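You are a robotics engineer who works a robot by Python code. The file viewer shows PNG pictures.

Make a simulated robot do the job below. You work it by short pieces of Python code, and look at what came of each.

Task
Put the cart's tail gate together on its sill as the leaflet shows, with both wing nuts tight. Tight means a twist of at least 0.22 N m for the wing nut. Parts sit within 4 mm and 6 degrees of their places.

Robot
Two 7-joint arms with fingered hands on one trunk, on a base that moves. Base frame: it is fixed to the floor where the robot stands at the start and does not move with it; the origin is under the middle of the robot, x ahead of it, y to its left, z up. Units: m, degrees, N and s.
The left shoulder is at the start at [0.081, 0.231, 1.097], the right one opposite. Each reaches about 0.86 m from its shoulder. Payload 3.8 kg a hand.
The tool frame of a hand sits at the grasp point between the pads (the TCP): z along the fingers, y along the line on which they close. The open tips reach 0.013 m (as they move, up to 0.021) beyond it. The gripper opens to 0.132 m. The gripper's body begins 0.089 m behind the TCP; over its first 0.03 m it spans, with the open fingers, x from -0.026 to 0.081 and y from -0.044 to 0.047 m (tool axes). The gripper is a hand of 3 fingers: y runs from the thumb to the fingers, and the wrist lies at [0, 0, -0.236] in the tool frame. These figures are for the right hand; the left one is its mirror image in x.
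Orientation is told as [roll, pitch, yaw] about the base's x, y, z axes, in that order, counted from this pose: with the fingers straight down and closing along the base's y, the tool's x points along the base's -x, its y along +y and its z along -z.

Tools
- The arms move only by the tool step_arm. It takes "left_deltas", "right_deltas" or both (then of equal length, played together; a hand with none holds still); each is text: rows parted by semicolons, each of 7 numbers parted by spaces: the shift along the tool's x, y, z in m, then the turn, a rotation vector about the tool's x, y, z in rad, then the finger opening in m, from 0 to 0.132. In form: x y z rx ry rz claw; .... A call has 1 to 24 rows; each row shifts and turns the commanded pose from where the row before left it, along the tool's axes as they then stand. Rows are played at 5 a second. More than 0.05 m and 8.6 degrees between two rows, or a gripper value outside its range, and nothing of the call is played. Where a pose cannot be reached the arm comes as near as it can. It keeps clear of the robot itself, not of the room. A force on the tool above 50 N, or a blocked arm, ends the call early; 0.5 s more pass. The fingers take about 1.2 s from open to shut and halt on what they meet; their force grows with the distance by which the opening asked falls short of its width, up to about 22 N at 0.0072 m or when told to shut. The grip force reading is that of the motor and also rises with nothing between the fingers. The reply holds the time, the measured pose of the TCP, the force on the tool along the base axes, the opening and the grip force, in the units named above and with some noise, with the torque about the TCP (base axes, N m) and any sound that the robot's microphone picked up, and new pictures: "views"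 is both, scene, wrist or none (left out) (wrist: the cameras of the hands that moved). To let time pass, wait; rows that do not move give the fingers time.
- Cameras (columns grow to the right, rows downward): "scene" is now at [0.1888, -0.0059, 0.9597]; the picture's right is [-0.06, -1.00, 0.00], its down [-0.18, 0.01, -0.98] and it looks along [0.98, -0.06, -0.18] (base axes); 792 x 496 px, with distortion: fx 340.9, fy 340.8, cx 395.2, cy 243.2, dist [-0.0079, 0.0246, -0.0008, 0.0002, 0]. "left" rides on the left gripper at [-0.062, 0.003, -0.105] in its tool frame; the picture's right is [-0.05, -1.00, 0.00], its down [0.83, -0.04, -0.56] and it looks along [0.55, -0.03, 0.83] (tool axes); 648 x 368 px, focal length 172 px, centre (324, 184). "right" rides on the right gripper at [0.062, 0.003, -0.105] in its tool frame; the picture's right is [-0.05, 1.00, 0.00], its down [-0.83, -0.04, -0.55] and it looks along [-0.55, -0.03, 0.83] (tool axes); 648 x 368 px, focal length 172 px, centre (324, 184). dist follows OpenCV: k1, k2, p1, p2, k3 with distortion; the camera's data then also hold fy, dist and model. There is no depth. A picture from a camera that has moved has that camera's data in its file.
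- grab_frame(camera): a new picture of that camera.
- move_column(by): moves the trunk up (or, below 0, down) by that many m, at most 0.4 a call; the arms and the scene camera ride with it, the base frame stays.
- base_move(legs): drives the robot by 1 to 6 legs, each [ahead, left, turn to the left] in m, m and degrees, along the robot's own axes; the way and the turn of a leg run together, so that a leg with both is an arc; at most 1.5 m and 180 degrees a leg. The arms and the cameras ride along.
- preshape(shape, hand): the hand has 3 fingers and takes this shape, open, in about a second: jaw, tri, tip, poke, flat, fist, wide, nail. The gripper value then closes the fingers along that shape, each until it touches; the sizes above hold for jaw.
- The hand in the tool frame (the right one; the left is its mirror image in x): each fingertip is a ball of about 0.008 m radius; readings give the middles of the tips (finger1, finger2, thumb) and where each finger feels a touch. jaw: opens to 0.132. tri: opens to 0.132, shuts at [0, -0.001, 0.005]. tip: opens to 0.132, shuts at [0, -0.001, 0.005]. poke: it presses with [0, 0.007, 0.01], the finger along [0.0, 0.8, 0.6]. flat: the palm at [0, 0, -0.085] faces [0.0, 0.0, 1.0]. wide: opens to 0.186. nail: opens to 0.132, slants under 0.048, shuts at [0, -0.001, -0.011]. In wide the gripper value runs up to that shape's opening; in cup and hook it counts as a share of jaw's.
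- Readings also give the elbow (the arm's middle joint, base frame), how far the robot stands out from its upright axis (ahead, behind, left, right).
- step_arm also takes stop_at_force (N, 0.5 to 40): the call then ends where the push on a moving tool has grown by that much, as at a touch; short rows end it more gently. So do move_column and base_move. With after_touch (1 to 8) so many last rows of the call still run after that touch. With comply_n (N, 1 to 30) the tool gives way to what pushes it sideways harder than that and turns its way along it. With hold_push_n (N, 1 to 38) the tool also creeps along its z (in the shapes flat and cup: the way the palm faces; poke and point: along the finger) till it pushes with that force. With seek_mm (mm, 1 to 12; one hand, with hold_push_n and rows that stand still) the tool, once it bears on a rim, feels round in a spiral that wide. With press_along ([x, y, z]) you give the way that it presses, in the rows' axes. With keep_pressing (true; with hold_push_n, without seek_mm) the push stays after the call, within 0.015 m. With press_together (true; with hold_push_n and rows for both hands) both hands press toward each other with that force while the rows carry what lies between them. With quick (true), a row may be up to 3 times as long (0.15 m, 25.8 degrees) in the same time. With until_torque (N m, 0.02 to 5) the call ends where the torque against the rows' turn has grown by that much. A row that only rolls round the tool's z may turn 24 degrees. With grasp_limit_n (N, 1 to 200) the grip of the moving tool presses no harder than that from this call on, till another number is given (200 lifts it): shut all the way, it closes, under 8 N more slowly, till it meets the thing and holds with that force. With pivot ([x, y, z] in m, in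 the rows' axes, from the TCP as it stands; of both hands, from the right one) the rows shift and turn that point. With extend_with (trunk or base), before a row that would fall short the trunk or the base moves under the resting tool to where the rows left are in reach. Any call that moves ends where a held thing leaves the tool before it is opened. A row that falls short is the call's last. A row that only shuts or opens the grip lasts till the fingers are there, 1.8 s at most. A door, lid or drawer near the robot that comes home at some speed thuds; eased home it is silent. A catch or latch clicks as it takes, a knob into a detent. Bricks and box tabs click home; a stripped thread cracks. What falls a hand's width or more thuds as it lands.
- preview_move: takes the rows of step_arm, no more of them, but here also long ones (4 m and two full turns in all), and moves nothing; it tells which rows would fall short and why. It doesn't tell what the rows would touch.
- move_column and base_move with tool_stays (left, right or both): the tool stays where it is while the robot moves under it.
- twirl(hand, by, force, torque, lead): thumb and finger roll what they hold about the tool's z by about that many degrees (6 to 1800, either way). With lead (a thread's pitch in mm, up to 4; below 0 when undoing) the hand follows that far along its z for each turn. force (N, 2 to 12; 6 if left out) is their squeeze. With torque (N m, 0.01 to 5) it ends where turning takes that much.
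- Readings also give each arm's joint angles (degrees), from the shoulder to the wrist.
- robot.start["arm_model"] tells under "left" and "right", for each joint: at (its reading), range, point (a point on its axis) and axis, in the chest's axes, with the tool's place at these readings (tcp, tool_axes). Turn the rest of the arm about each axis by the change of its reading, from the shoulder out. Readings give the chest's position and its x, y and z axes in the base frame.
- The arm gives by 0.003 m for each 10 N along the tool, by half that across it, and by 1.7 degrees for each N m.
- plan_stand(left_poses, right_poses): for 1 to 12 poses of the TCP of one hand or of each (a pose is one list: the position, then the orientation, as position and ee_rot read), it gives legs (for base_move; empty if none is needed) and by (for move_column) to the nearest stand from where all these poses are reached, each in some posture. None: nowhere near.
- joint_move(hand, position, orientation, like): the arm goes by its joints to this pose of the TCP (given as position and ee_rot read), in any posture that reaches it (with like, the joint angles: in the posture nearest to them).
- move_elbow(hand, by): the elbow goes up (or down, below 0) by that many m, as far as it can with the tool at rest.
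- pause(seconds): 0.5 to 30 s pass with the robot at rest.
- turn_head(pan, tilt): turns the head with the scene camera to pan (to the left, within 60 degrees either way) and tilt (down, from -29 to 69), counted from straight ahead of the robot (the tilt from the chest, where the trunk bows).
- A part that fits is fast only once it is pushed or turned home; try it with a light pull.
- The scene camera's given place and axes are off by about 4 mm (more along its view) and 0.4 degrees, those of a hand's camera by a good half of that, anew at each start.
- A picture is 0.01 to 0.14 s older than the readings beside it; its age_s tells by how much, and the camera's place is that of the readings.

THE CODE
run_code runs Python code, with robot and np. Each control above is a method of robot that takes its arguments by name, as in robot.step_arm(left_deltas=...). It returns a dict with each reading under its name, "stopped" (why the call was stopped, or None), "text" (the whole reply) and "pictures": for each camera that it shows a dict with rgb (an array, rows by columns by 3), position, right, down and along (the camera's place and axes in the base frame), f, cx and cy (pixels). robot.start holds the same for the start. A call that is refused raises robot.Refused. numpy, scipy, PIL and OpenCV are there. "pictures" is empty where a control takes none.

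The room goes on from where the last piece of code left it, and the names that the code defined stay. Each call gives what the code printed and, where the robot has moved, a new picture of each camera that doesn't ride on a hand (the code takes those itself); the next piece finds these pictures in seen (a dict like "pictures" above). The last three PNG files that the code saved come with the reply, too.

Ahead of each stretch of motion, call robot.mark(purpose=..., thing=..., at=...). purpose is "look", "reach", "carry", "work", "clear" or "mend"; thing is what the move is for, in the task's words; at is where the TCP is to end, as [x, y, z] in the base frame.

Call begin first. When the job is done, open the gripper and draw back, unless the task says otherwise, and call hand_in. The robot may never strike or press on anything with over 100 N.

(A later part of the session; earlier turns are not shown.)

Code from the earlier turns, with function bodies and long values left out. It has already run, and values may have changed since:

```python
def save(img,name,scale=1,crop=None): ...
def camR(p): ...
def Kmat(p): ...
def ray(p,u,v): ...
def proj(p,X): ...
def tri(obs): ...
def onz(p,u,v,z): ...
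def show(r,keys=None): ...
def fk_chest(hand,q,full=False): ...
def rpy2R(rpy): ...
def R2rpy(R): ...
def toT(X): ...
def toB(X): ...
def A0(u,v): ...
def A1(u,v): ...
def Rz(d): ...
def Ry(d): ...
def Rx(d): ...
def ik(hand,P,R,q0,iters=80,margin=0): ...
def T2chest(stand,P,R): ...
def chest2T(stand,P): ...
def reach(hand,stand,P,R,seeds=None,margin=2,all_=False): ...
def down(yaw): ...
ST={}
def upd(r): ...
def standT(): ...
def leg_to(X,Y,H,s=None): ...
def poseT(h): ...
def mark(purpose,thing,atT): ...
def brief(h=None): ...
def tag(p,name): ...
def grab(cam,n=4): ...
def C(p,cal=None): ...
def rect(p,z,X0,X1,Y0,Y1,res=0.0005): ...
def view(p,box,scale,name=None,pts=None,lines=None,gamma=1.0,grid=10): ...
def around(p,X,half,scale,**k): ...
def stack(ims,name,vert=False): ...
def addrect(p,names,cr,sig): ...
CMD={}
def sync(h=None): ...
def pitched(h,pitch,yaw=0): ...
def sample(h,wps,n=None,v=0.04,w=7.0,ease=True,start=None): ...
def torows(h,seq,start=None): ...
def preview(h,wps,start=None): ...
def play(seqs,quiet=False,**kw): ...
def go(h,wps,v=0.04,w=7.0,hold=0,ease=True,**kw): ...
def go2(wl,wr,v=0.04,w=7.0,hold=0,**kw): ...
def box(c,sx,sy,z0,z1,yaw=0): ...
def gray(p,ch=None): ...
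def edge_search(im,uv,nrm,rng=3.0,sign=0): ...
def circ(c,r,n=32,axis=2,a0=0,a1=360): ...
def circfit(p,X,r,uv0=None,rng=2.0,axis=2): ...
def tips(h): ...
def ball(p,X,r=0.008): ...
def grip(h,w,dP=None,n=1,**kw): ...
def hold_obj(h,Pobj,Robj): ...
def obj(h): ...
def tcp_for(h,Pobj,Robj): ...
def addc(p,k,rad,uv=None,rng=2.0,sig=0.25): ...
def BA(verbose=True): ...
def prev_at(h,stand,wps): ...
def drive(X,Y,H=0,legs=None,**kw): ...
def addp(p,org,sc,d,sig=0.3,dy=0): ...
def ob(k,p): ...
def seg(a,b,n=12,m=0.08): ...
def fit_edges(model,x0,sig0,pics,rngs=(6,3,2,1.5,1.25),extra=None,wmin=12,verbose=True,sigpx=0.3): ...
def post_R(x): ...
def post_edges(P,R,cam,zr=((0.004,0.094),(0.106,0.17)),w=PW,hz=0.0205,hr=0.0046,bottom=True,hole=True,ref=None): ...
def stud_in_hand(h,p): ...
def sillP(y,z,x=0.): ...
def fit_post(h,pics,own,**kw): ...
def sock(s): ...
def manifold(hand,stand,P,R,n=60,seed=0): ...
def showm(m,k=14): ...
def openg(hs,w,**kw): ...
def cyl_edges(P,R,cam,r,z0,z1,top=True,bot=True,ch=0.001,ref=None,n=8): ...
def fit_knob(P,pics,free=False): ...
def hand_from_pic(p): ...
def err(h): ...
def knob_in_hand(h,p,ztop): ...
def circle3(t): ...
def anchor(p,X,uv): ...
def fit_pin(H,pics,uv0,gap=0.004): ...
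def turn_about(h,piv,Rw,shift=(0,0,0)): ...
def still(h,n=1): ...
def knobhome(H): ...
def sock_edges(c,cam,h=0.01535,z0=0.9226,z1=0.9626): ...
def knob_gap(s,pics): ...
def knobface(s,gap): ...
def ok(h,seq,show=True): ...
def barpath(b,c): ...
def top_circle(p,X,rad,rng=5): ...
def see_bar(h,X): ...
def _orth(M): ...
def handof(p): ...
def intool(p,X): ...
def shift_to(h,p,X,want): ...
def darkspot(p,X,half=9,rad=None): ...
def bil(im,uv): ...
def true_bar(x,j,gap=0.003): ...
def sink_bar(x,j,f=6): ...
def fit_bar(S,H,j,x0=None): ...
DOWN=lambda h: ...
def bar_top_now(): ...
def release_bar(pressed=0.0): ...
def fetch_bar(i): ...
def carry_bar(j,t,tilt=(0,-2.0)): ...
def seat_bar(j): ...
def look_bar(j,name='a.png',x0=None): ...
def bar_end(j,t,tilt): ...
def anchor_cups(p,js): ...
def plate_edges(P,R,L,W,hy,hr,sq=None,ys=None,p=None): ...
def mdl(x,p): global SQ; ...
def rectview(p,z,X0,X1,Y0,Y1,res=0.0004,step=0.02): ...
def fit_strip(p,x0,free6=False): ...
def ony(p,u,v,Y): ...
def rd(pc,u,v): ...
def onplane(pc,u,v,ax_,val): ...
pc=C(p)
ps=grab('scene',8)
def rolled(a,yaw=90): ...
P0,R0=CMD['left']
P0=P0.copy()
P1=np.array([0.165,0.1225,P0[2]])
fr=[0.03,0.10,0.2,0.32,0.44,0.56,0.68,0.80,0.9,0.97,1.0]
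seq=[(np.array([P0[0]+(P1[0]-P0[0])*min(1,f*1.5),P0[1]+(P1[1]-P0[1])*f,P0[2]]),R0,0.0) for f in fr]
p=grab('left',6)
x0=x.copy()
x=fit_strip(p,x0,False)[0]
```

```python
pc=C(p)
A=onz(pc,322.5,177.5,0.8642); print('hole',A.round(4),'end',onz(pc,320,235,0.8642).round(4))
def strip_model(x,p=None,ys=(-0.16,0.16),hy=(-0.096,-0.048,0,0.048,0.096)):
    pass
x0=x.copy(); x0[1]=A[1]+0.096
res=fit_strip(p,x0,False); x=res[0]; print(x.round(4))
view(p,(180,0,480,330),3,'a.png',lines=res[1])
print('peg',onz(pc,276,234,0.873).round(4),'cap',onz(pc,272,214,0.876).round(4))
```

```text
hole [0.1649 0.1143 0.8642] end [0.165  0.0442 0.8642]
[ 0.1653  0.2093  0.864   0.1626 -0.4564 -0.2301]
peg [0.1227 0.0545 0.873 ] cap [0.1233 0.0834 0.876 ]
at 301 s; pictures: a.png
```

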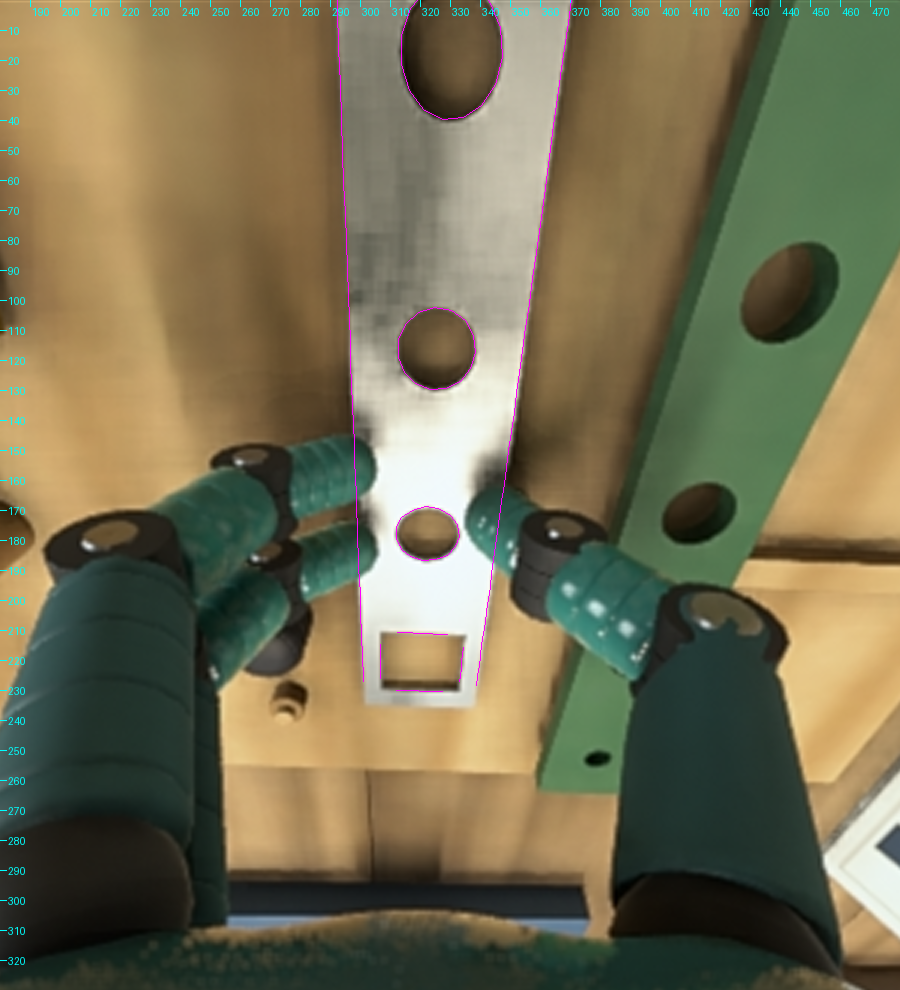

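```python
P0,R0=CMD['left']; P0=P0.copy()
R0=pitched('left',0,89.8)
mark('mend','grey strip',[0.1525,0.2093,0.877])
H=np.array([0.1525,0.2093,0.887])
r=go('left',[(P0+[0,0,0.010],R0,0.03),(np.array([0.158,0.17,0.892]),R0,0.011),(H,R0,0.011)],v=0.02,hold=2)
p=grab('left',6); res=fit_strip(p,x,False); x=res[0]; print(x.round(4))
print(tips('left'), ST['left_fingertips'])
P,R=poseT('left'); print('hole in tool',R.T@(x[:3]-P))
view(p,(230,100,440,230),5,'a.png',lines=res[1])
```

```text
left_mean force: [-0.09, -0.16, -0.26] | right_mean force: [0.25, -0.24, -0.2] | left joints allow a turn about the tool's z of: [210.0, -130.0]
t 303.5 stopped None stand [ -0.305   -0.1441 -25.    ]
left [0.1538 0.2066 0.8831] rpy [ 0.   0.  89.4] z [ 0.  0. -1.] F [ 0.5736 -1.2926 -0.5   ] M [ 0.0205 -0.0358  0.01  ] w 0.01 g 0.0 q [ 73. 114. -98. 117. -84.  55.  39.]
   err mm [ 1.2641 -2.7284 -3.9   ] deg [ 0.   0.  -0.4]
[ 0.1663  0.2099  0.8641  0.1518 -0.454  -0.09  ]
[[0.1416 0.2187 0.8781]
 [0.1409 0.1947 0.8776]
 [0.1684 0.2061 0.879 ]] [[-0.012, 0.0123, 0.005], [0.012, 0.0127, 0.0055], [0.0003, -0.0146, 0.0041]]
hole in tool [-0.0035 -0.0125  0.019 ]
at 303 s; pictures: scene, a.png
```

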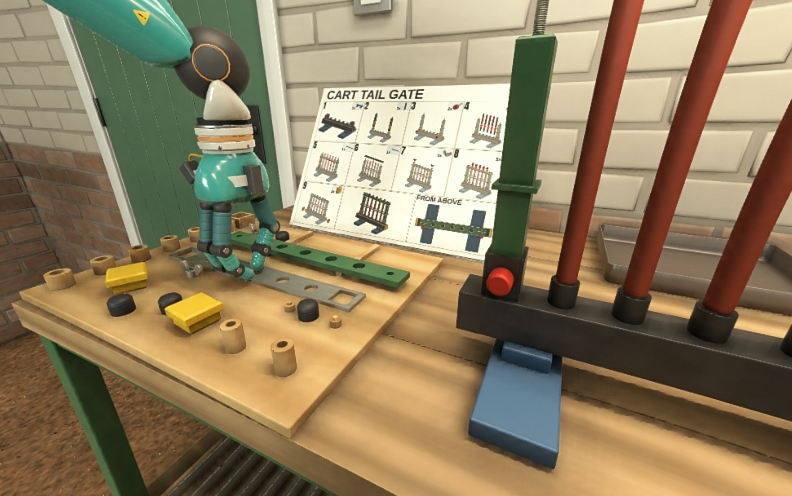

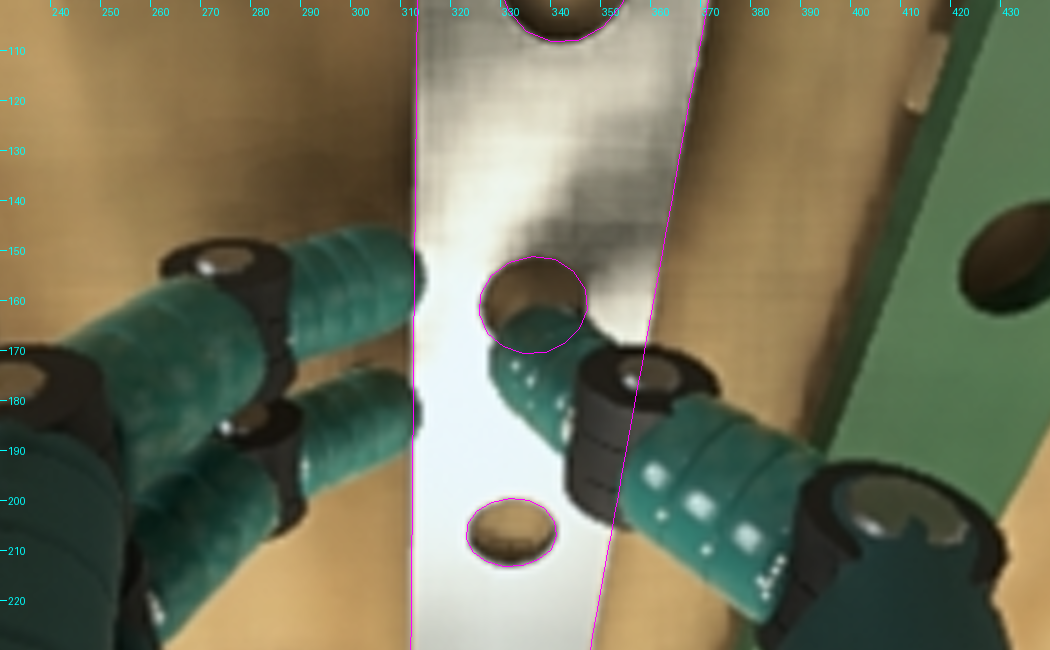

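```python
sync('left'); P0,R0=CMD['left']; P0=P0.copy()
Q=P0+[-0.0027,0.003,0]
ST['left_touch']=None
r=play({'left':[(Q,R0,0.011),(Q+[0,0,-0.002],R0,0.011),(Q+[0,0,-0.005],R0,0.011),(Q+[0,0,-0.008],R0,0.011),(Q+[0,0,-0.010],R0,0.011)]},stop_at_force=3)
P,R=poseT('left'); print(P, ST['left_touch'])
p=grab('left',6); res=fit_strip(p,x,False); x=res[0]; print(x.round(4)); print('hole in tool',R.T@(x[:3]-P))
view(p,(230,100,440,230),5,'a.png',lines=res[1])
```

```text
left joints allow a turn about the tool's z of: [210.0, -130.0] | stopped in row 5 (left hand): the force on the tool changed by as much as was asked; the commanded pose now lies on the row's line, as far along as the tool got
t 305.1 stopped stopped in row 5 (left hand): the force on the tool changed by as much as was asked; the commanded pose now lies on the row's line, as far along as the tool got stand [ -0.3049  -0.1441 -25.    ]
left [0.1503 0.2107 0.8763] rpy [ 0.   0.  89.4] z [ 0.  0. -1.] F [0.1525 0.5628 0.    ] M [0.0069 0.0123 0.02  ] w 0.0109 g 0.1 q [ 72. 114. -99. 117. -84.  54.  39.]
   err mm [0. 0. 0.] deg [0. 0. 0.]
[0.1503 0.2107 0.8763] None
[ 0.1651  0.2095  0.8641  0.1783 -0.4575 -0.1036]
hole in tool [ 0.001  -0.0148  0.0122]
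at 305 s; pictures: scene, a.png
```

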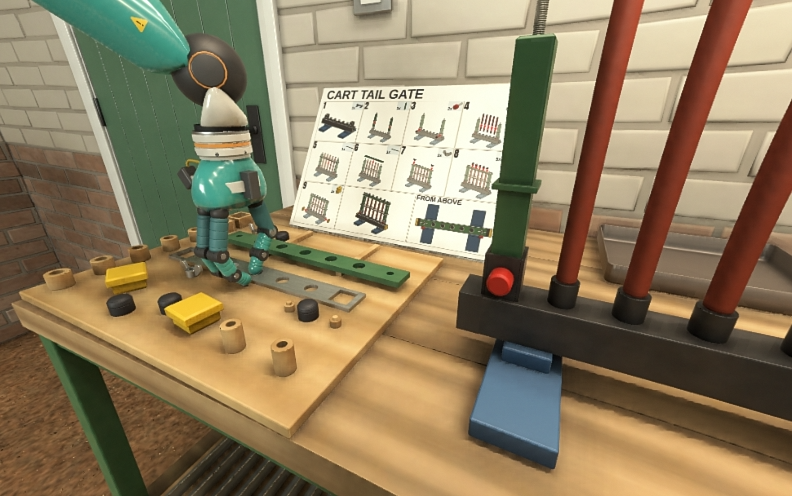

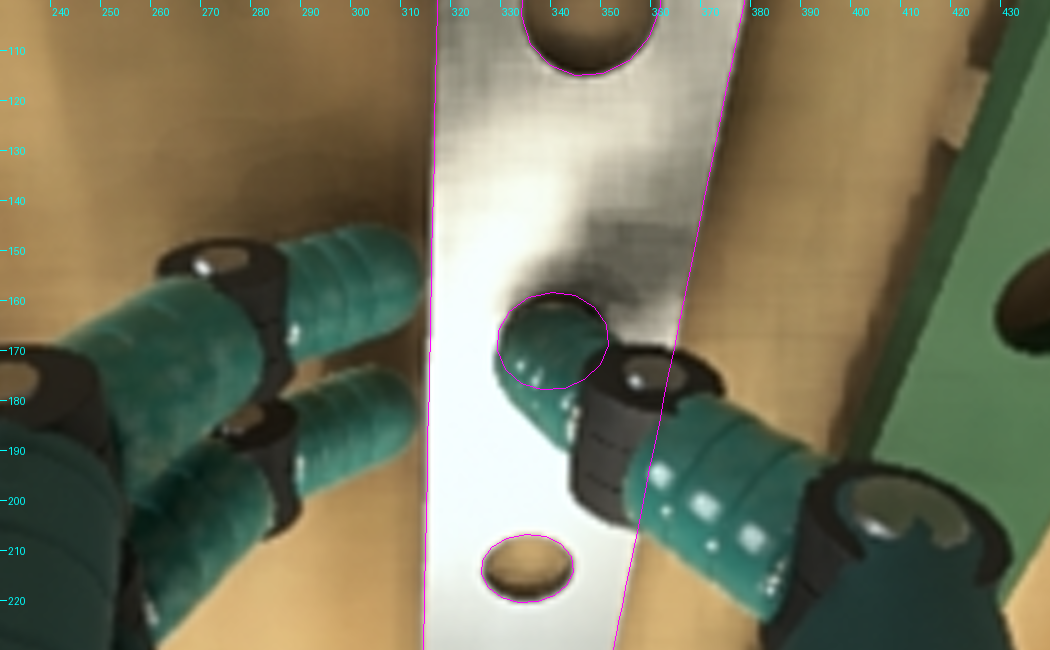

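```python
P0,R0=CMD['left']; P0=P0.copy()
P1=np.array([P0[0]+0.005,0.1185,P0[2]])
mark('work','grey strip',P1)
fr=[0.0,0.03,0.09,0.18,0.30,0.42,0.54,0.66,0.78,0.89,0.97,1.0]
seq=[(np.array([P0[0]+(P1[0]-P0[0])*min(1,f*1.5),P0[1]+(P1[1]-P0[1])*f,P0[2]]),R0,0.011) for f in fr]
r=play({'left':seq},hold_push_n=5)
print(ST['left_fingertips'],ST['left_touch'])
p=grab('left',6); 
P,R=poseT('left')
x0=x.copy(); x0[:2]=P[:2]+[0.015,0.002]
res=fit_strip(p,x0,False); x=res[0]; print(x.round(4)); print('hole in tool',R.T@(x[:3]-P))
view(p,(180,0,480,330),3,'a.png',lines=res[1])
```

```text
left_touch: [[-0.0125, 0.0139, 0.0138], -, [0.0033, -0.0166, 0.012]] | left joints allow a turn about the tool's z of: [230.0, -110.0]
t 308.0 stopped None stand [ -0.305   -0.1441 -25.    ]
left [0.1555 0.1204 0.8766] rpy [-0.5  0.1 89.7] z [ 0.0087 -0.0018 -1.    ] F [0.0092 3.64   4.1   ] M [ 0.004  -0.0508  0.03  ] w 0.0119 g 0.0 q [ 74. 104. -94. 122. -90.  58.  58.]
   err mm [0. 0. 0.] deg [0. 0. 0.]
[[-0.0118, 0.0147, 0.0048], [0.0122, 0.0142, 0.0046], [-0.0005, -0.0149, 0.0041]] [[-0.0125, 0.0139, 0.0138], None, [0.0033, -0.0166, 0.012]]
[ 0.1722  0.1223  0.8635  0.1799 -0.4588  0.3155]
hole in tool [-0.0021 -0.0166  0.0132]
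at 308 s; pictures: scene, a.png
```

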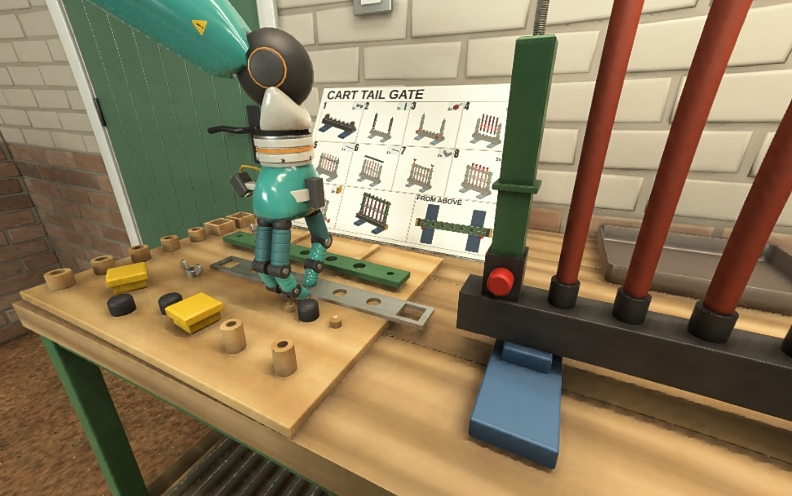

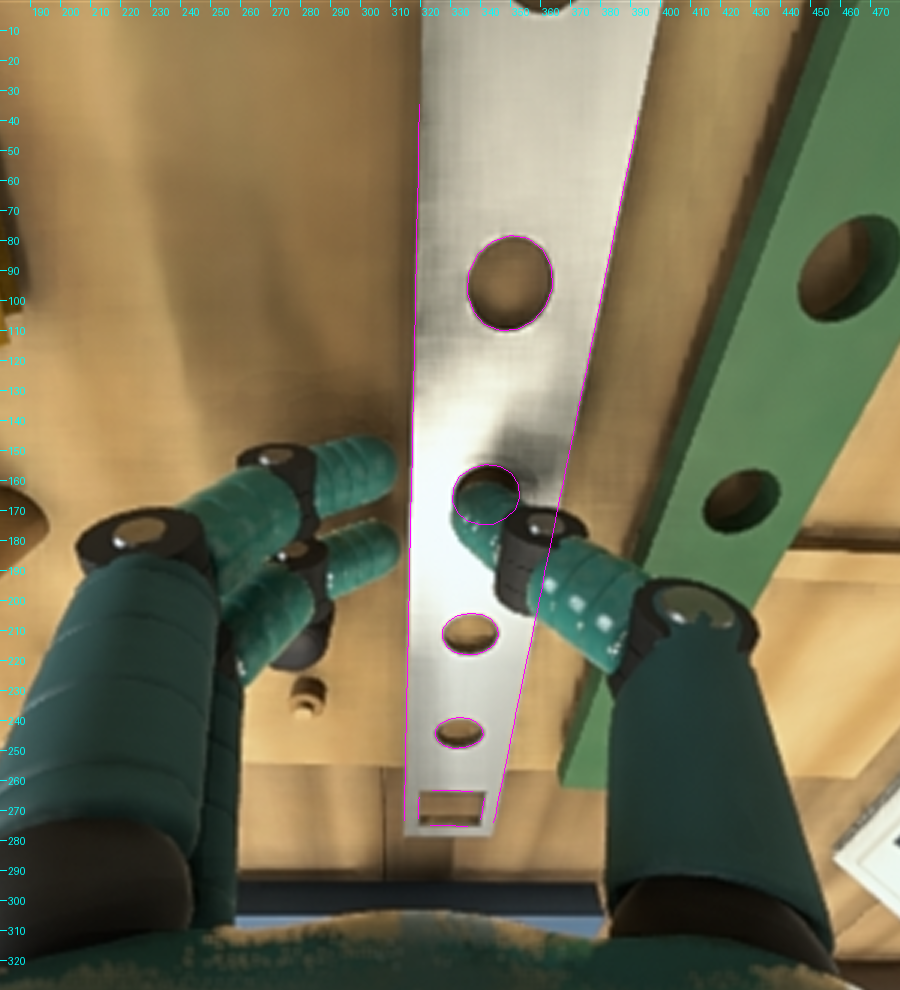

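```python
P0,R0=CMD['left']; P0=P0.copy(); sync('right')
TILT=12.5
Rt=Rx(TILT)@pitched('left',0,90.3); print(Rt[:,2].round(3))
Lc=np.array([0.1722,0.001+0.1213*np.cos(np.radians(TILT)),0.862+0.1213*np.sin(np.radians(TILT))+0.002])
Lt=Lc-0.0045*Rt[:,2]; print(Lt)
Rp=rolled(25,90)
BORD=np.array([0.173,-0.0403,0.866])
thumb=np.array([0,-0.0165,0.004])
Pp=BORD+[0,0,0.0103]-Rp@thumb; print(Pp)
wl=[(P0+[0,0.002,0.014],R0,0.011),(Lt+[0,0.002,0.004],Rt,0.054)]
wr=[(np.array([0.01,-0.32,1.03]),rolled(25,15),0.02),(np.array([0.05,-0.075,0.975]),rolled(25,75),0.015),(Pp+[-0.035,0.0,0.045],Rp,0.015),(Pp+[0,0,0.016],Rp,0.015)]
preview('right',[(a,b) for a,b,c in wr]); preview('left',[(a,b) for a,b,c in wl])
mark('reach','grey strip',Pp)
r=go2(wl,wr,hold=2)
pr=grab('right',6); p=grab('left',6)
i1=view(pr,(200,60,450,300),3,None); i2=view(p,(200,60,450,300),3,None); stack([i1,i2],'a.png')
```

```text
[ 0.     0.216 -0.976]
[0.1722 0.1185 0.8946]
[ 0.1863 -0.0403  0.8869]
every row is in reach
right fingertips at the last pose, as now bent (base frame): [[0.699, -0.159, 0.916], [0.692, -0.182, 0.916], [0.646, -0.156, 0.893]]
every row is in reach
left fingertips at the last pose, as now bent (base frame): [[0.688, 0.009, 0.895], [0.683, -0.014, 0.89], [0.714, -0.011, 0.893]]
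left_mean force: [0.03, -0.32, 0.05] | right_mean force: [0.37, -0.15, 0.03] | left joints allow a turn about the tool's z of: [230.0, -100.0] | right joints allow a turn about the tool's z of: [110.0, -240.0]
t 313.4 stopped None stand [ -0.305   -0.1441 -25.    ]
left [0.1711 0.1172 0.8966] rpy [  0.4 -12.2  90.2] z [-0.0077  0.2113 -0.9774] F [ 0.0671 -0.6046 -1.    ] M [-0.0096 -0.0027  0.    ] w 0.053 g 0.1 q [ 78.  96. -91. 120. -94.  75.  66.]
   err mm [-1.1491 -3.2488 -2.0475] deg [-0.3018  0.4544 -0.0075]
t 313.4 stopped None stand [ -0.305   -0.1441 -25.    ]
right [ 0.1863 -0.0386  0.9086] rpy [ 25.1   0.  -90. ] z [ 0.4242  0.     -0.9056] F [-0.1234  0.069   0.3   ] M [0.   0.   0.01] w 0.0162 g 0.0 q [100. -16. -78.  53.  63. -73.  68.]
   err mm [-0.004   1.6547  5.7016] deg [-0.  -0.1  0. ]
at 313 s; pictures: scene, a.png
```

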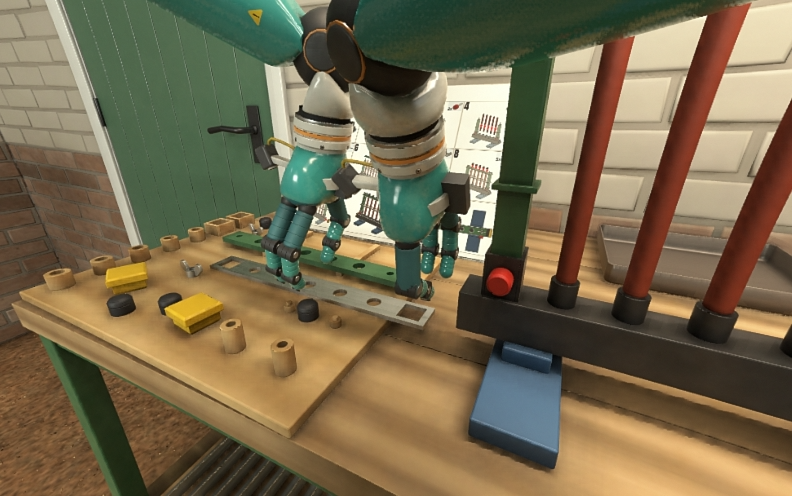

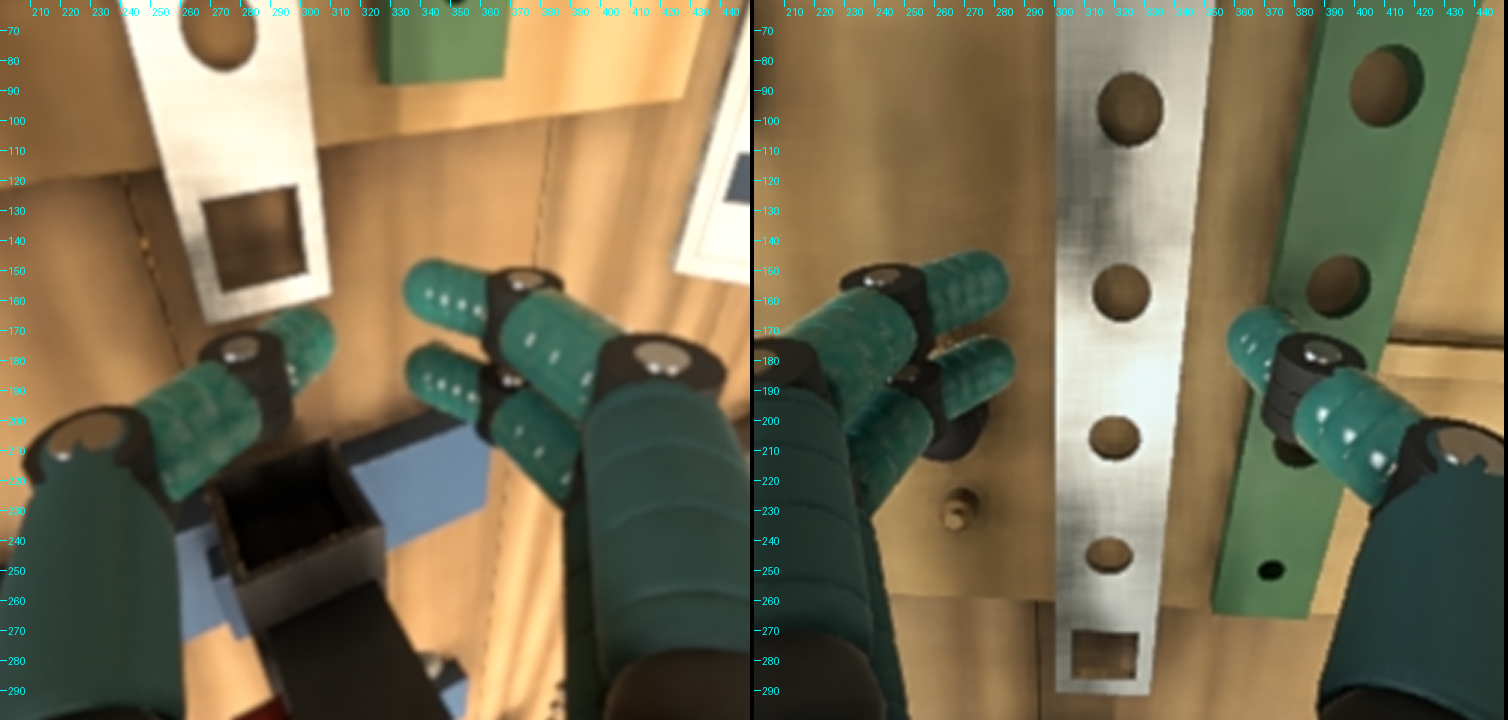

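```python
RSILL=grab('right',10); pr=RSILL; pcr=C(pr)
for nm,u,v in [('end front',268.5,168),('end back',310.5,158),('sq outer front',274,158),('sq outer back',302.5,150.5),('sq inner front',267,126.5),('sq inner back',299,121)]:
    print(nm,onz(pcr,u,v,0.864).round(4))
print(tips('right'))
try:
    print('ball',ball(pcr,tips('right')[2]))
except Exception as e: print(e)
i1=view(pr,(250,110,330,200),8,None,pts=[tips('right')[2]]); i2=view(pr,(255,195,335,285),8,None,gamma=0.5); stack([i1,i2],'a.png')
```

```text
end front [ 0.1539 -0.0446  0.864 ]
end back [ 0.1926 -0.0451  0.864 ]
sq outer front [ 0.1603 -0.0369  0.864 ]
sq outer back [ 0.1859 -0.0361  0.864 ]
sq inner front [ 0.1607 -0.0108  0.864 ]
sq inner back [ 0.1863 -0.0107  0.864 ]
[[ 0.2032 -0.0267  0.9107]
 [ 0.2031 -0.0513  0.9112]
 [ 0.173  -0.0384  0.8974]]
ball [[ 0.1734 -0.0453  0.9016]
 [ 0.1731 -0.0459  0.9005]
 [ 0.1729 -0.0462  0.8993]
 [ 0.1726 -0.0464  0.898 ]
 [ 0.1724 -0.0464  0.8967]
 [ 0.1722 -0.0462  0.8955]
 [ 0.172  -0.0457  0.8943]
 [ 0.1718 -0.0451  0.8932]
 [ 0.1716 -0.0443  0.8922]
 [ 0.1715 -0.0434  0.8913]
 [ 0.1715 -0.0423  0.8906]
 [ 0.1715 -0.0411  0.8901]
 [ 0.1715 -0.0399  0.8897]
 [ 0.1715 -0.0386  0.8896]
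 [ 0.1716 -0.0373  0.8897]
 [ 0.1718 -0.0361  0.8899]
 [ 0.1719 -0.0349  0.8904]
 [ 0.1721 -0.0338  0.891 ]
 [ 0.1723 -0.0328  0.8918]
 [ 0.1726 -0.032   0.8928]
 [ 0.1728 -0.0313  0.8939]
 [ 0.1731 -0.0308  0.895 ]
 [ 0.1733 -0.0305  0.8962]
 [ 0.1736 -0.0305  0.8975]
 [ 0.1738 -0.0306  0.8988]
 [ 0.174  -0.0309  0.9   ]
 [ 0.1742 -0.0315  0.9012]
 [ 0.1744 -0.0322  0.9022]
 [ 0.1745 -0.033   0.9032]
 [ 0.1746 -0.034   0.9039]
 [ 0.1746 -0.0352  0.9046]
 [ 0.1746 -0.0364  0.905 ]
 [ 0.1746 -0.0376  0.9052]
 [ 0.1745 -0.0389  0.9053]
 [ 0.1744 -0.0402  0.9051]
 [ 0.1743 -0.0414  0.9048]
 [ 0.1741 -0.0426  0.9042]
 [ 0.1739 -0.0436  0.9035]
 [ 0.1736 -0.0445  0.9026]
 [ 0.1734 -0.0453  0.9016]]
at 313 s; pictures: a.png
```

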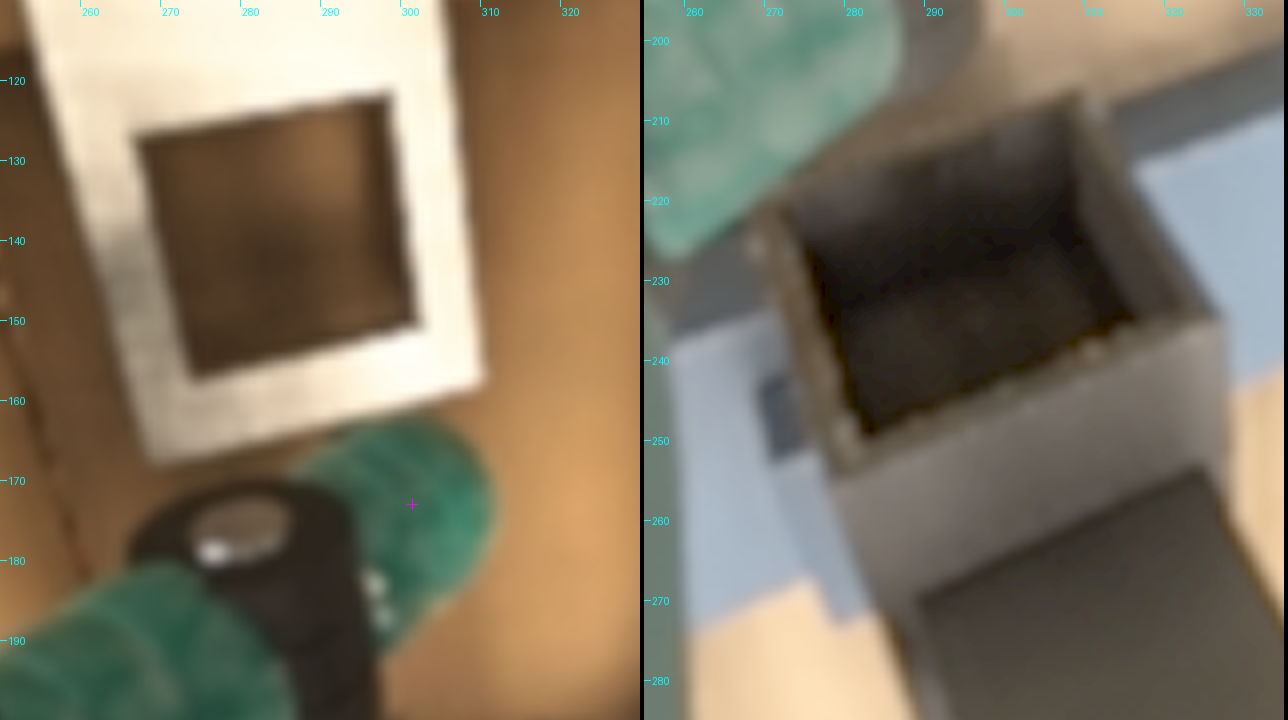

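```python
sync('right'); sync('left'); P0,R0=CMD['right']; P0=P0.copy()
Q=P0+[0,-0.002,0]
mark('work','grey strip',Q+[0,0,-0.032])
ST['right_touch']=None
r=play({'right':[(Q+[0,0,-d],R0,0.015) for d in (0.004,0.009,0.014,0.018,0.021,0.0235,0.026,0.028,0.030,0.0315,0.0315,0.0315)]},stop_at_force=14)
print(ST['right_touch'], ST['right_mean force'], ST.get('left_touch'))
p=grab('left',6); pr=grab('right',6)
i1=view(pr,(200,60,450,300),3,None); i2=view(p,(200,60,450,300),3,None); stack([i1,i2],'a.png')
```

```text
left_mean force: [0.15, -0.13, -0.15] | right_mean force: [-0.83, -0.46, 13.28] | right_touch: [-, -, [0.0017, -0.0192, 0.0155]] | right joints allow a turn about the tool's z of: [110.0, -240.0] | stopped in row 12 (right hand): the force on the tool changed by as much as was asked; the commanded pose now lies on the row's line, as far along as the tool got
t 316.9 stopped stopped in row 12 (right hand): the force on the tool changed by as much as was asked; the commanded pose now lies on the row's line, as far along as the tool got stand [ -0.3049  -0.1441 -25.    ]
right [ 0.1882 -0.0403  0.8885] rpy [ 25.5  -0.  -90. ] z [ 0.4305  0.     -0.9026] F [ 2.6651  0.1306 13.2   ] M [-0.0067  0.0605  0.02  ] w 0.0151 g 0.1 q [ 97. -16. -79.  52.  61. -71.  68.]
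   err mm [0. 0. 0.] deg [0. 0. 0.]
[None, None, [0.0017, -0.0192, 0.0155]] [-0.83, -0.46, 13.28] [[-0.0125, 0.0139, 0.0138], None, [0.0033, -0.0166, 0.012]]
at 317 s; pictures: scene, a.png
```

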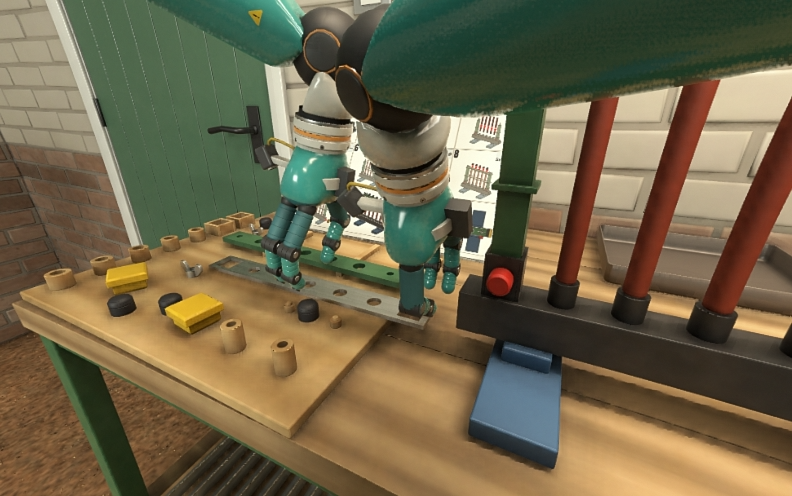

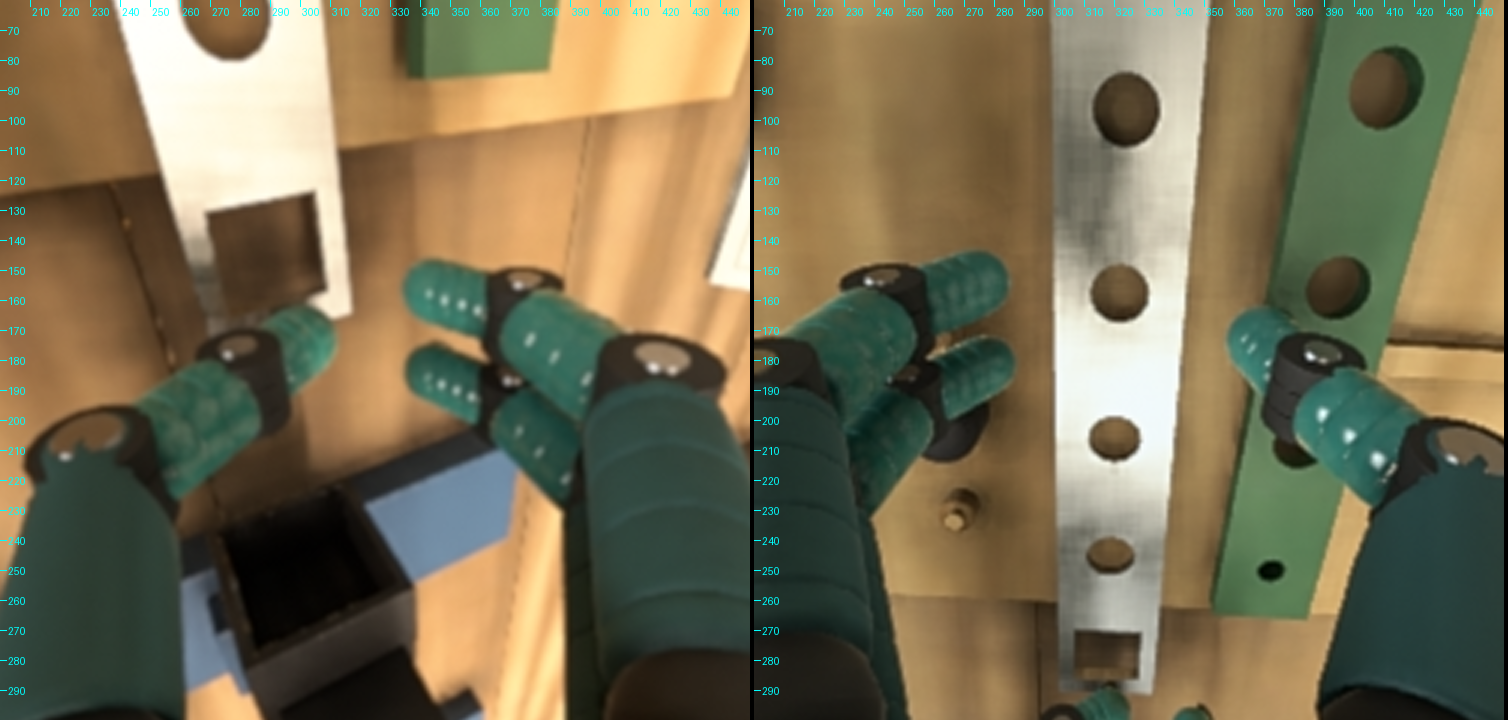

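```python
P0,R0=CMD['right']; P0=P0.copy()
r=play({'right':[(P0+[0,0,-d],R0,0.015) for d in (0.001,0.003,0.005,0.007,0.008,0.008,0.008)]})
print(ST['right_touch'], ST['right_mean force'])
p=grab('left',6); pr=grab('right',6)
i1=view(pr,(200,60,450,300),3,None); i2=view(p,(200,60,450,300),3,None); stack([i1,i2],'a.png')
```

```text
left_mean force: [-0.14, -0.34, -0.08] | right_mean force: [-0.19, -1.11, 13.92] | right_touch: [-, -, [0.0052, -0.0155, 0.0135]] | right joints allow a turn about the tool's z of: [110.0, -240.0]
t 318.5 stopped None stand [ -0.305   -0.1441 -25.    ]
right [ 0.1876 -0.041   0.883 ] rpy [ 25.5   0.1 -89.9] z [ 0.4305  0.0023 -0.9026] F [-0.2524 -2.046  13.6   ] M [0.0223 0.1414 0.    ] w 0.0171 g 0.3 q [ 96. -16. -79.  52.  61. -70.  68.]
   err mm [-0.5374 -0.6717  2.5   ] deg [0.1    0.0001 0.1   ]
[None, None, [0.0052, -0.0155, 0.0135]] [-0.19, -1.11, 13.92]
at 319 s; pictures: scene, a.png
```

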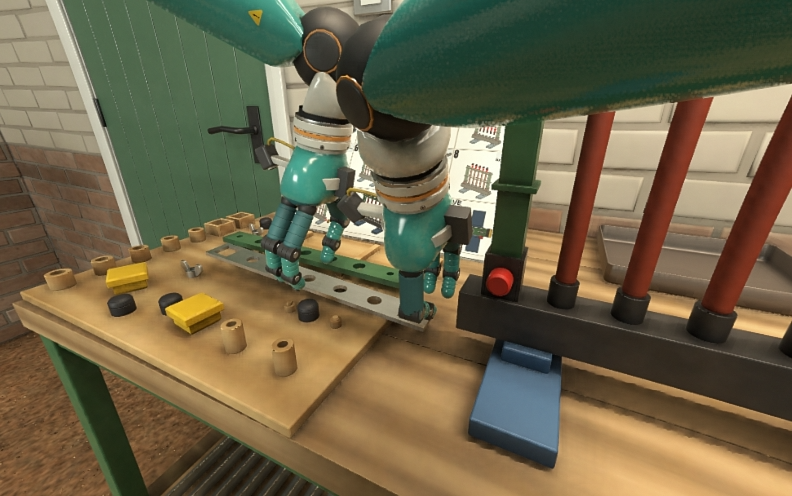

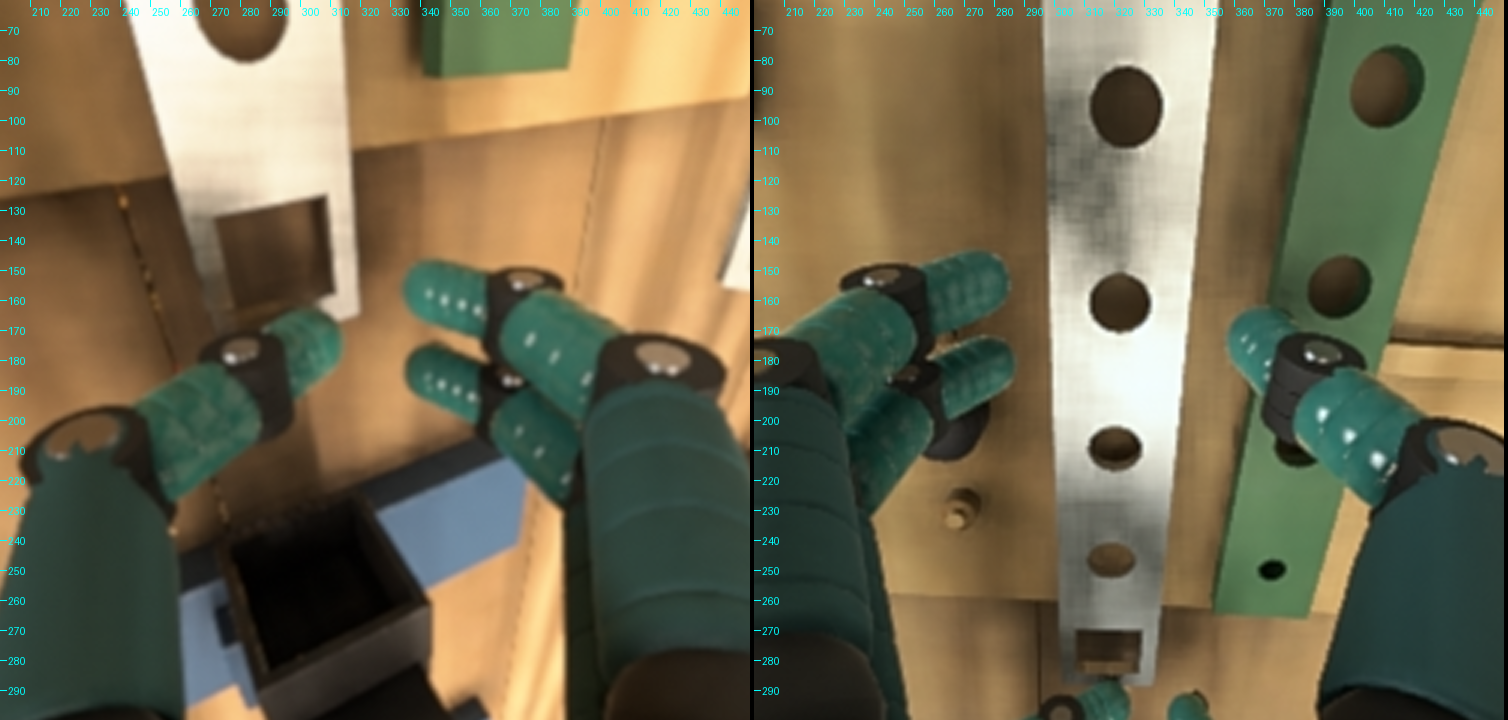

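```python
x0=x.copy(); x0[2]=0.874; x0[3]=4.5
res=fit_strip(p,x0,True); xs=res[0]; print(xs.round(4))
res=fit_strip(p,xs,True); xs=res[0]; print(xs.round(4))
P,R=poseT('left'); print('hole in tool',R.T@(xs[:3]-P), P)
print(ST['right_fingertips'], tips('right'))
ps=grab('scene',6)
i1=view(p,(260,40,400,300),4,None,lines=res[1]); i2=view(ps,(370,280,450,340),8,None); stack([i1,i2],'a.png')
```

```text
[ 0.1719  0.1222  0.8744  4.6469 -0.2088  1.0611]
[ 0.1719  0.1222  0.8744  4.6493 -0.1561  1.061 ]
hole in tool [-0.     -0.0014  0.0231] [0.1706 0.1173 0.8969]
[[0.0119, 0.0162, 0.0053], [-0.0127, 0.0163, 0.0048], [0.0002, -0.0151, 0.0033]] [[ 0.2045 -0.029   0.8852]
 [ 0.2044 -0.0536  0.8857]
 [ 0.1754 -0.0408  0.8735]]
at 319 s; pictures: a.png
```

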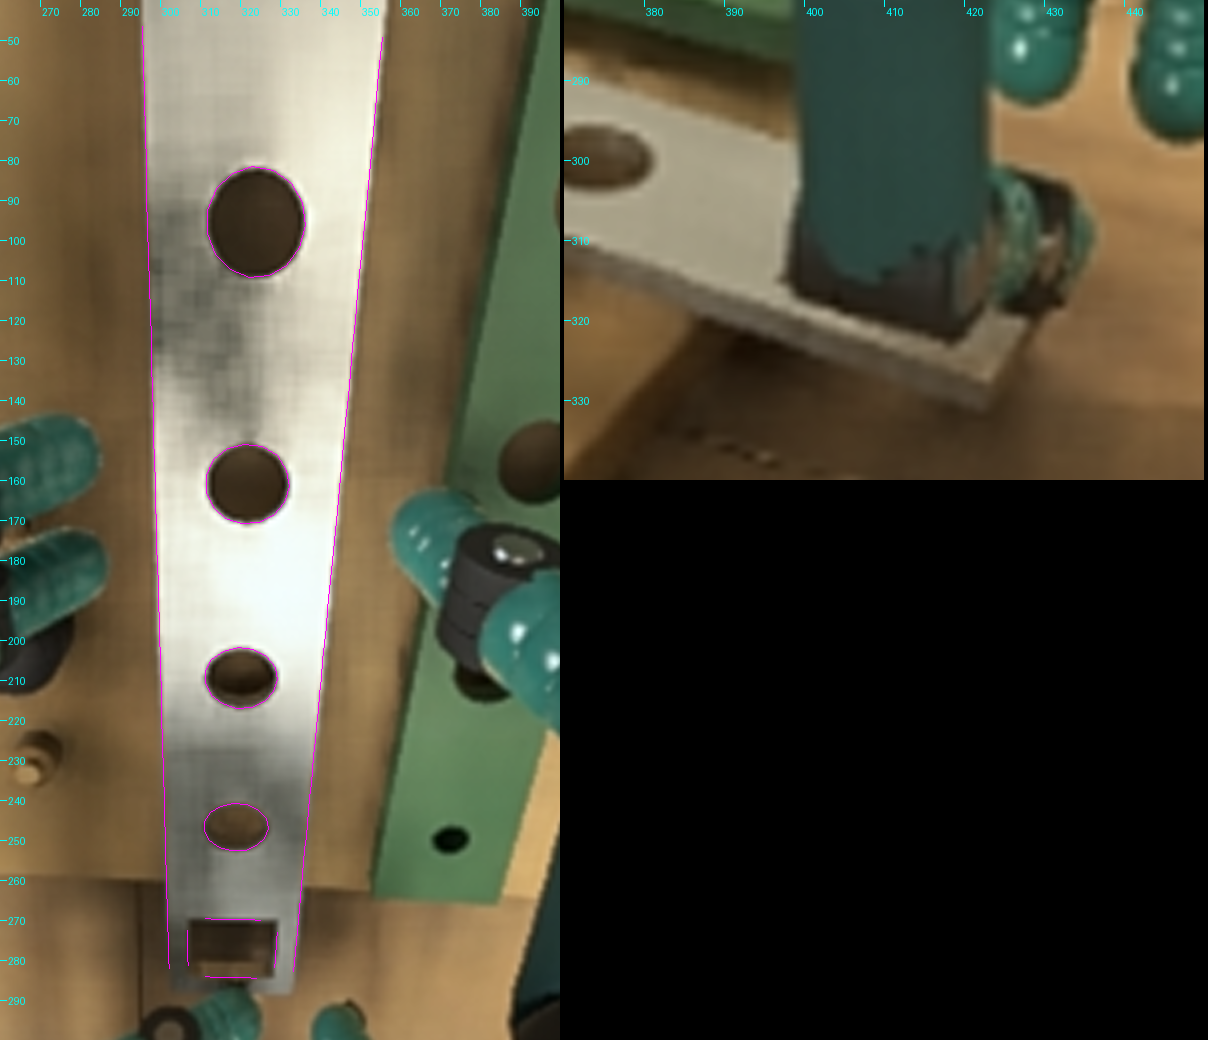

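```python
P0,R0=CMD['right']; P0=P0.copy()
r=play({'right':[(P0+[0,0,-d],R0,0.015) for d in (0.0015,0.003,0.0042,0.0042,0.0042)]})
print(ST['right_touch'], ST['right_mean force'])
p=grab('left',6)
x0=xs.copy(); x0[2]=0.885; x0[3]=9.3
res=fit_strip(p,x0,True); xs=res[0]; res=fit_strip(p,xs,True); xs=res[0]; print(xs.round(4))
P,R=poseT('left'); print('hole in tool',R.T@(xs[:3]-P), P)
view(p,(240,40,420,300),4,'a.png',lines=res[1])
```

```text
left_mean force: [0.12, 0.11, -0.23] | right_mean force: [-0.15, -1.8, 12.84] | right_touch: [-, -, [0.0046, -0.0168, 0.0133]] | right joints allow a turn about the tool's z of: [110.0, -240.0]
t 319.6 stopped None stand [ -0.305   -0.1441 -25.    ]
right [ 0.187  -0.0418  0.8771] rpy [ 25.6   0.3 -90. ] z [ 0.4321  0.0047 -0.9018] F [ 1.151  -1.1293 11.5   ] M [0.0347 0.1345 0.01  ] w 0.0151 g 0.0 q [ 96. -17. -80.  51.  60. -70.  68.]
   err mm [-1.1438 -1.4669  0.8   ] deg [ 0.3    -0.1    -0.0003]
[None, None, [0.0046, -0.0168, 0.0133]] [-0.15, -1.8, 12.84]
[ 0.1722  0.1175  0.8968 15.1191 -0.0354  0.8284]
hole in tool [-0.0002 -0.0012 -0.0004] [0.171  0.1174 0.8963]
at 320 s; pictures: scene, a.png
```

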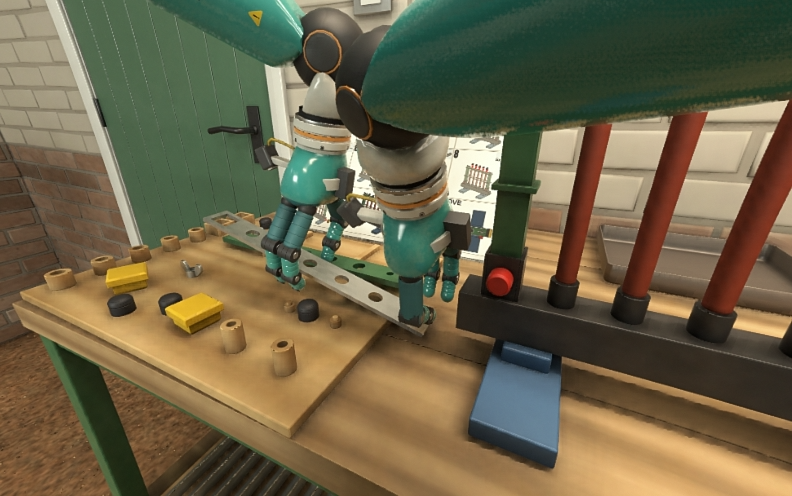

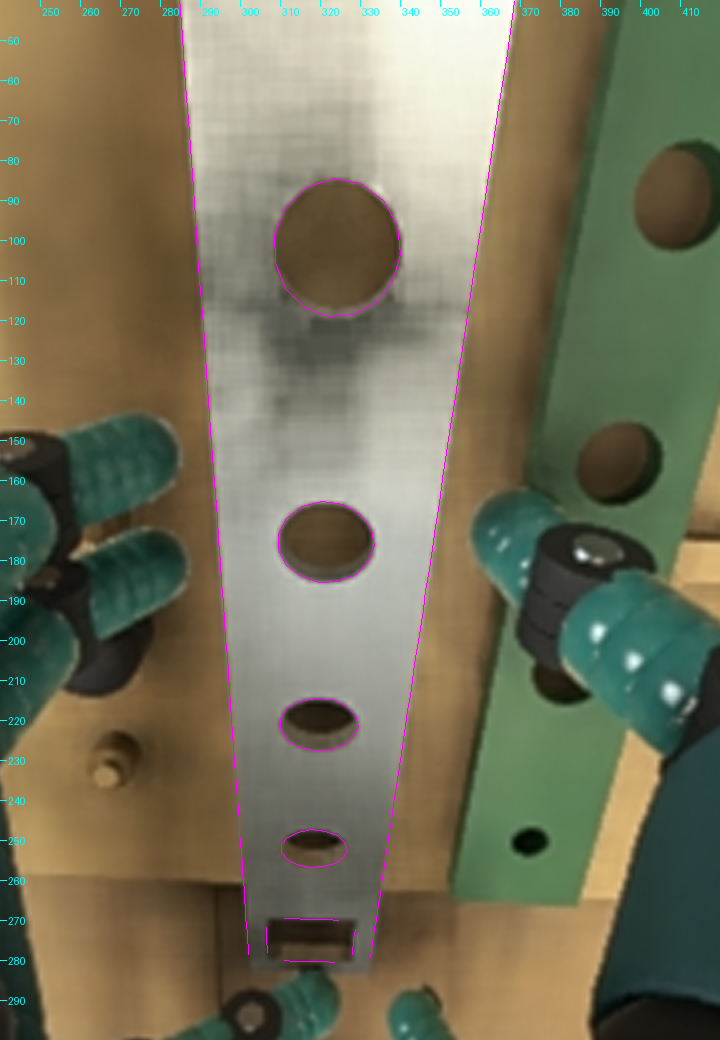

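```python
sync('left'); P0,R0=CMD['left']; P0=P0.copy()
R1=Rz(0.8)@Rx(15.1)@pitched('left',0,90)
P1=xs[:3]+R1@np.array([0,0,-0.0040])
print(P1,R1[:,2])
mark('reach','grey strip',P1)
r=play({'left':[((P0+P1)/2,R1,0.050),(P1,R1,0.046),(P1,R1,0.046),(P1,R1,0.046)]},grasp_limit_n=200)
p=grab('left',6); res=fit_strip(p,xs,True); xs=res[0]; print(xs.round(4))
P,R=poseT('left'); print('hole in tool',R.T@(xs[:3]-P), P, ST['left_fingertips'])
```

```text
[0.1722 0.1164 0.9006] [-0.0036  0.2605 -0.9655]
left_mean force: [-0.13, 0.1, 0.11] | right_mean force: [-0.23, -2.35, 13.18] | right_touch: [-, -, [0.0052, -0.0171, 0.0136]] | left joints allow a turn about the tool's z of: [240.0, -100.0]
t 321.4 stopped None stand [ -0.305   -0.1441 -25.    ]
left [0.1729 0.117  0.9027] rpy [ -0.2 -14.8  90.8] z [-0.0001  0.2555 -0.9668] F [-0.1507  0.1652  0.9   ] M [0.0165 0.0151 0.02  ] w 0.0472 g 0.0 q [ 79.  95. -91. 120. -95.  78.  68.]
   err mm [0.6736 0.5787 2.0796] deg [-0.2973 -0.1974 -0.0516]
[ 0.173   0.1175  0.8925 14.0125 -0.1633  1.0107]
hole in tool [ 0.0021 -0.      0.01  ] [0.1729 0.117  0.9027] [[-0.0124, 0.0315, 0.0059], [0.0118, 0.031, 0.0044], [0.0002, -0.0318, 0.0035]]
at 321 s; pictures: scene
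```

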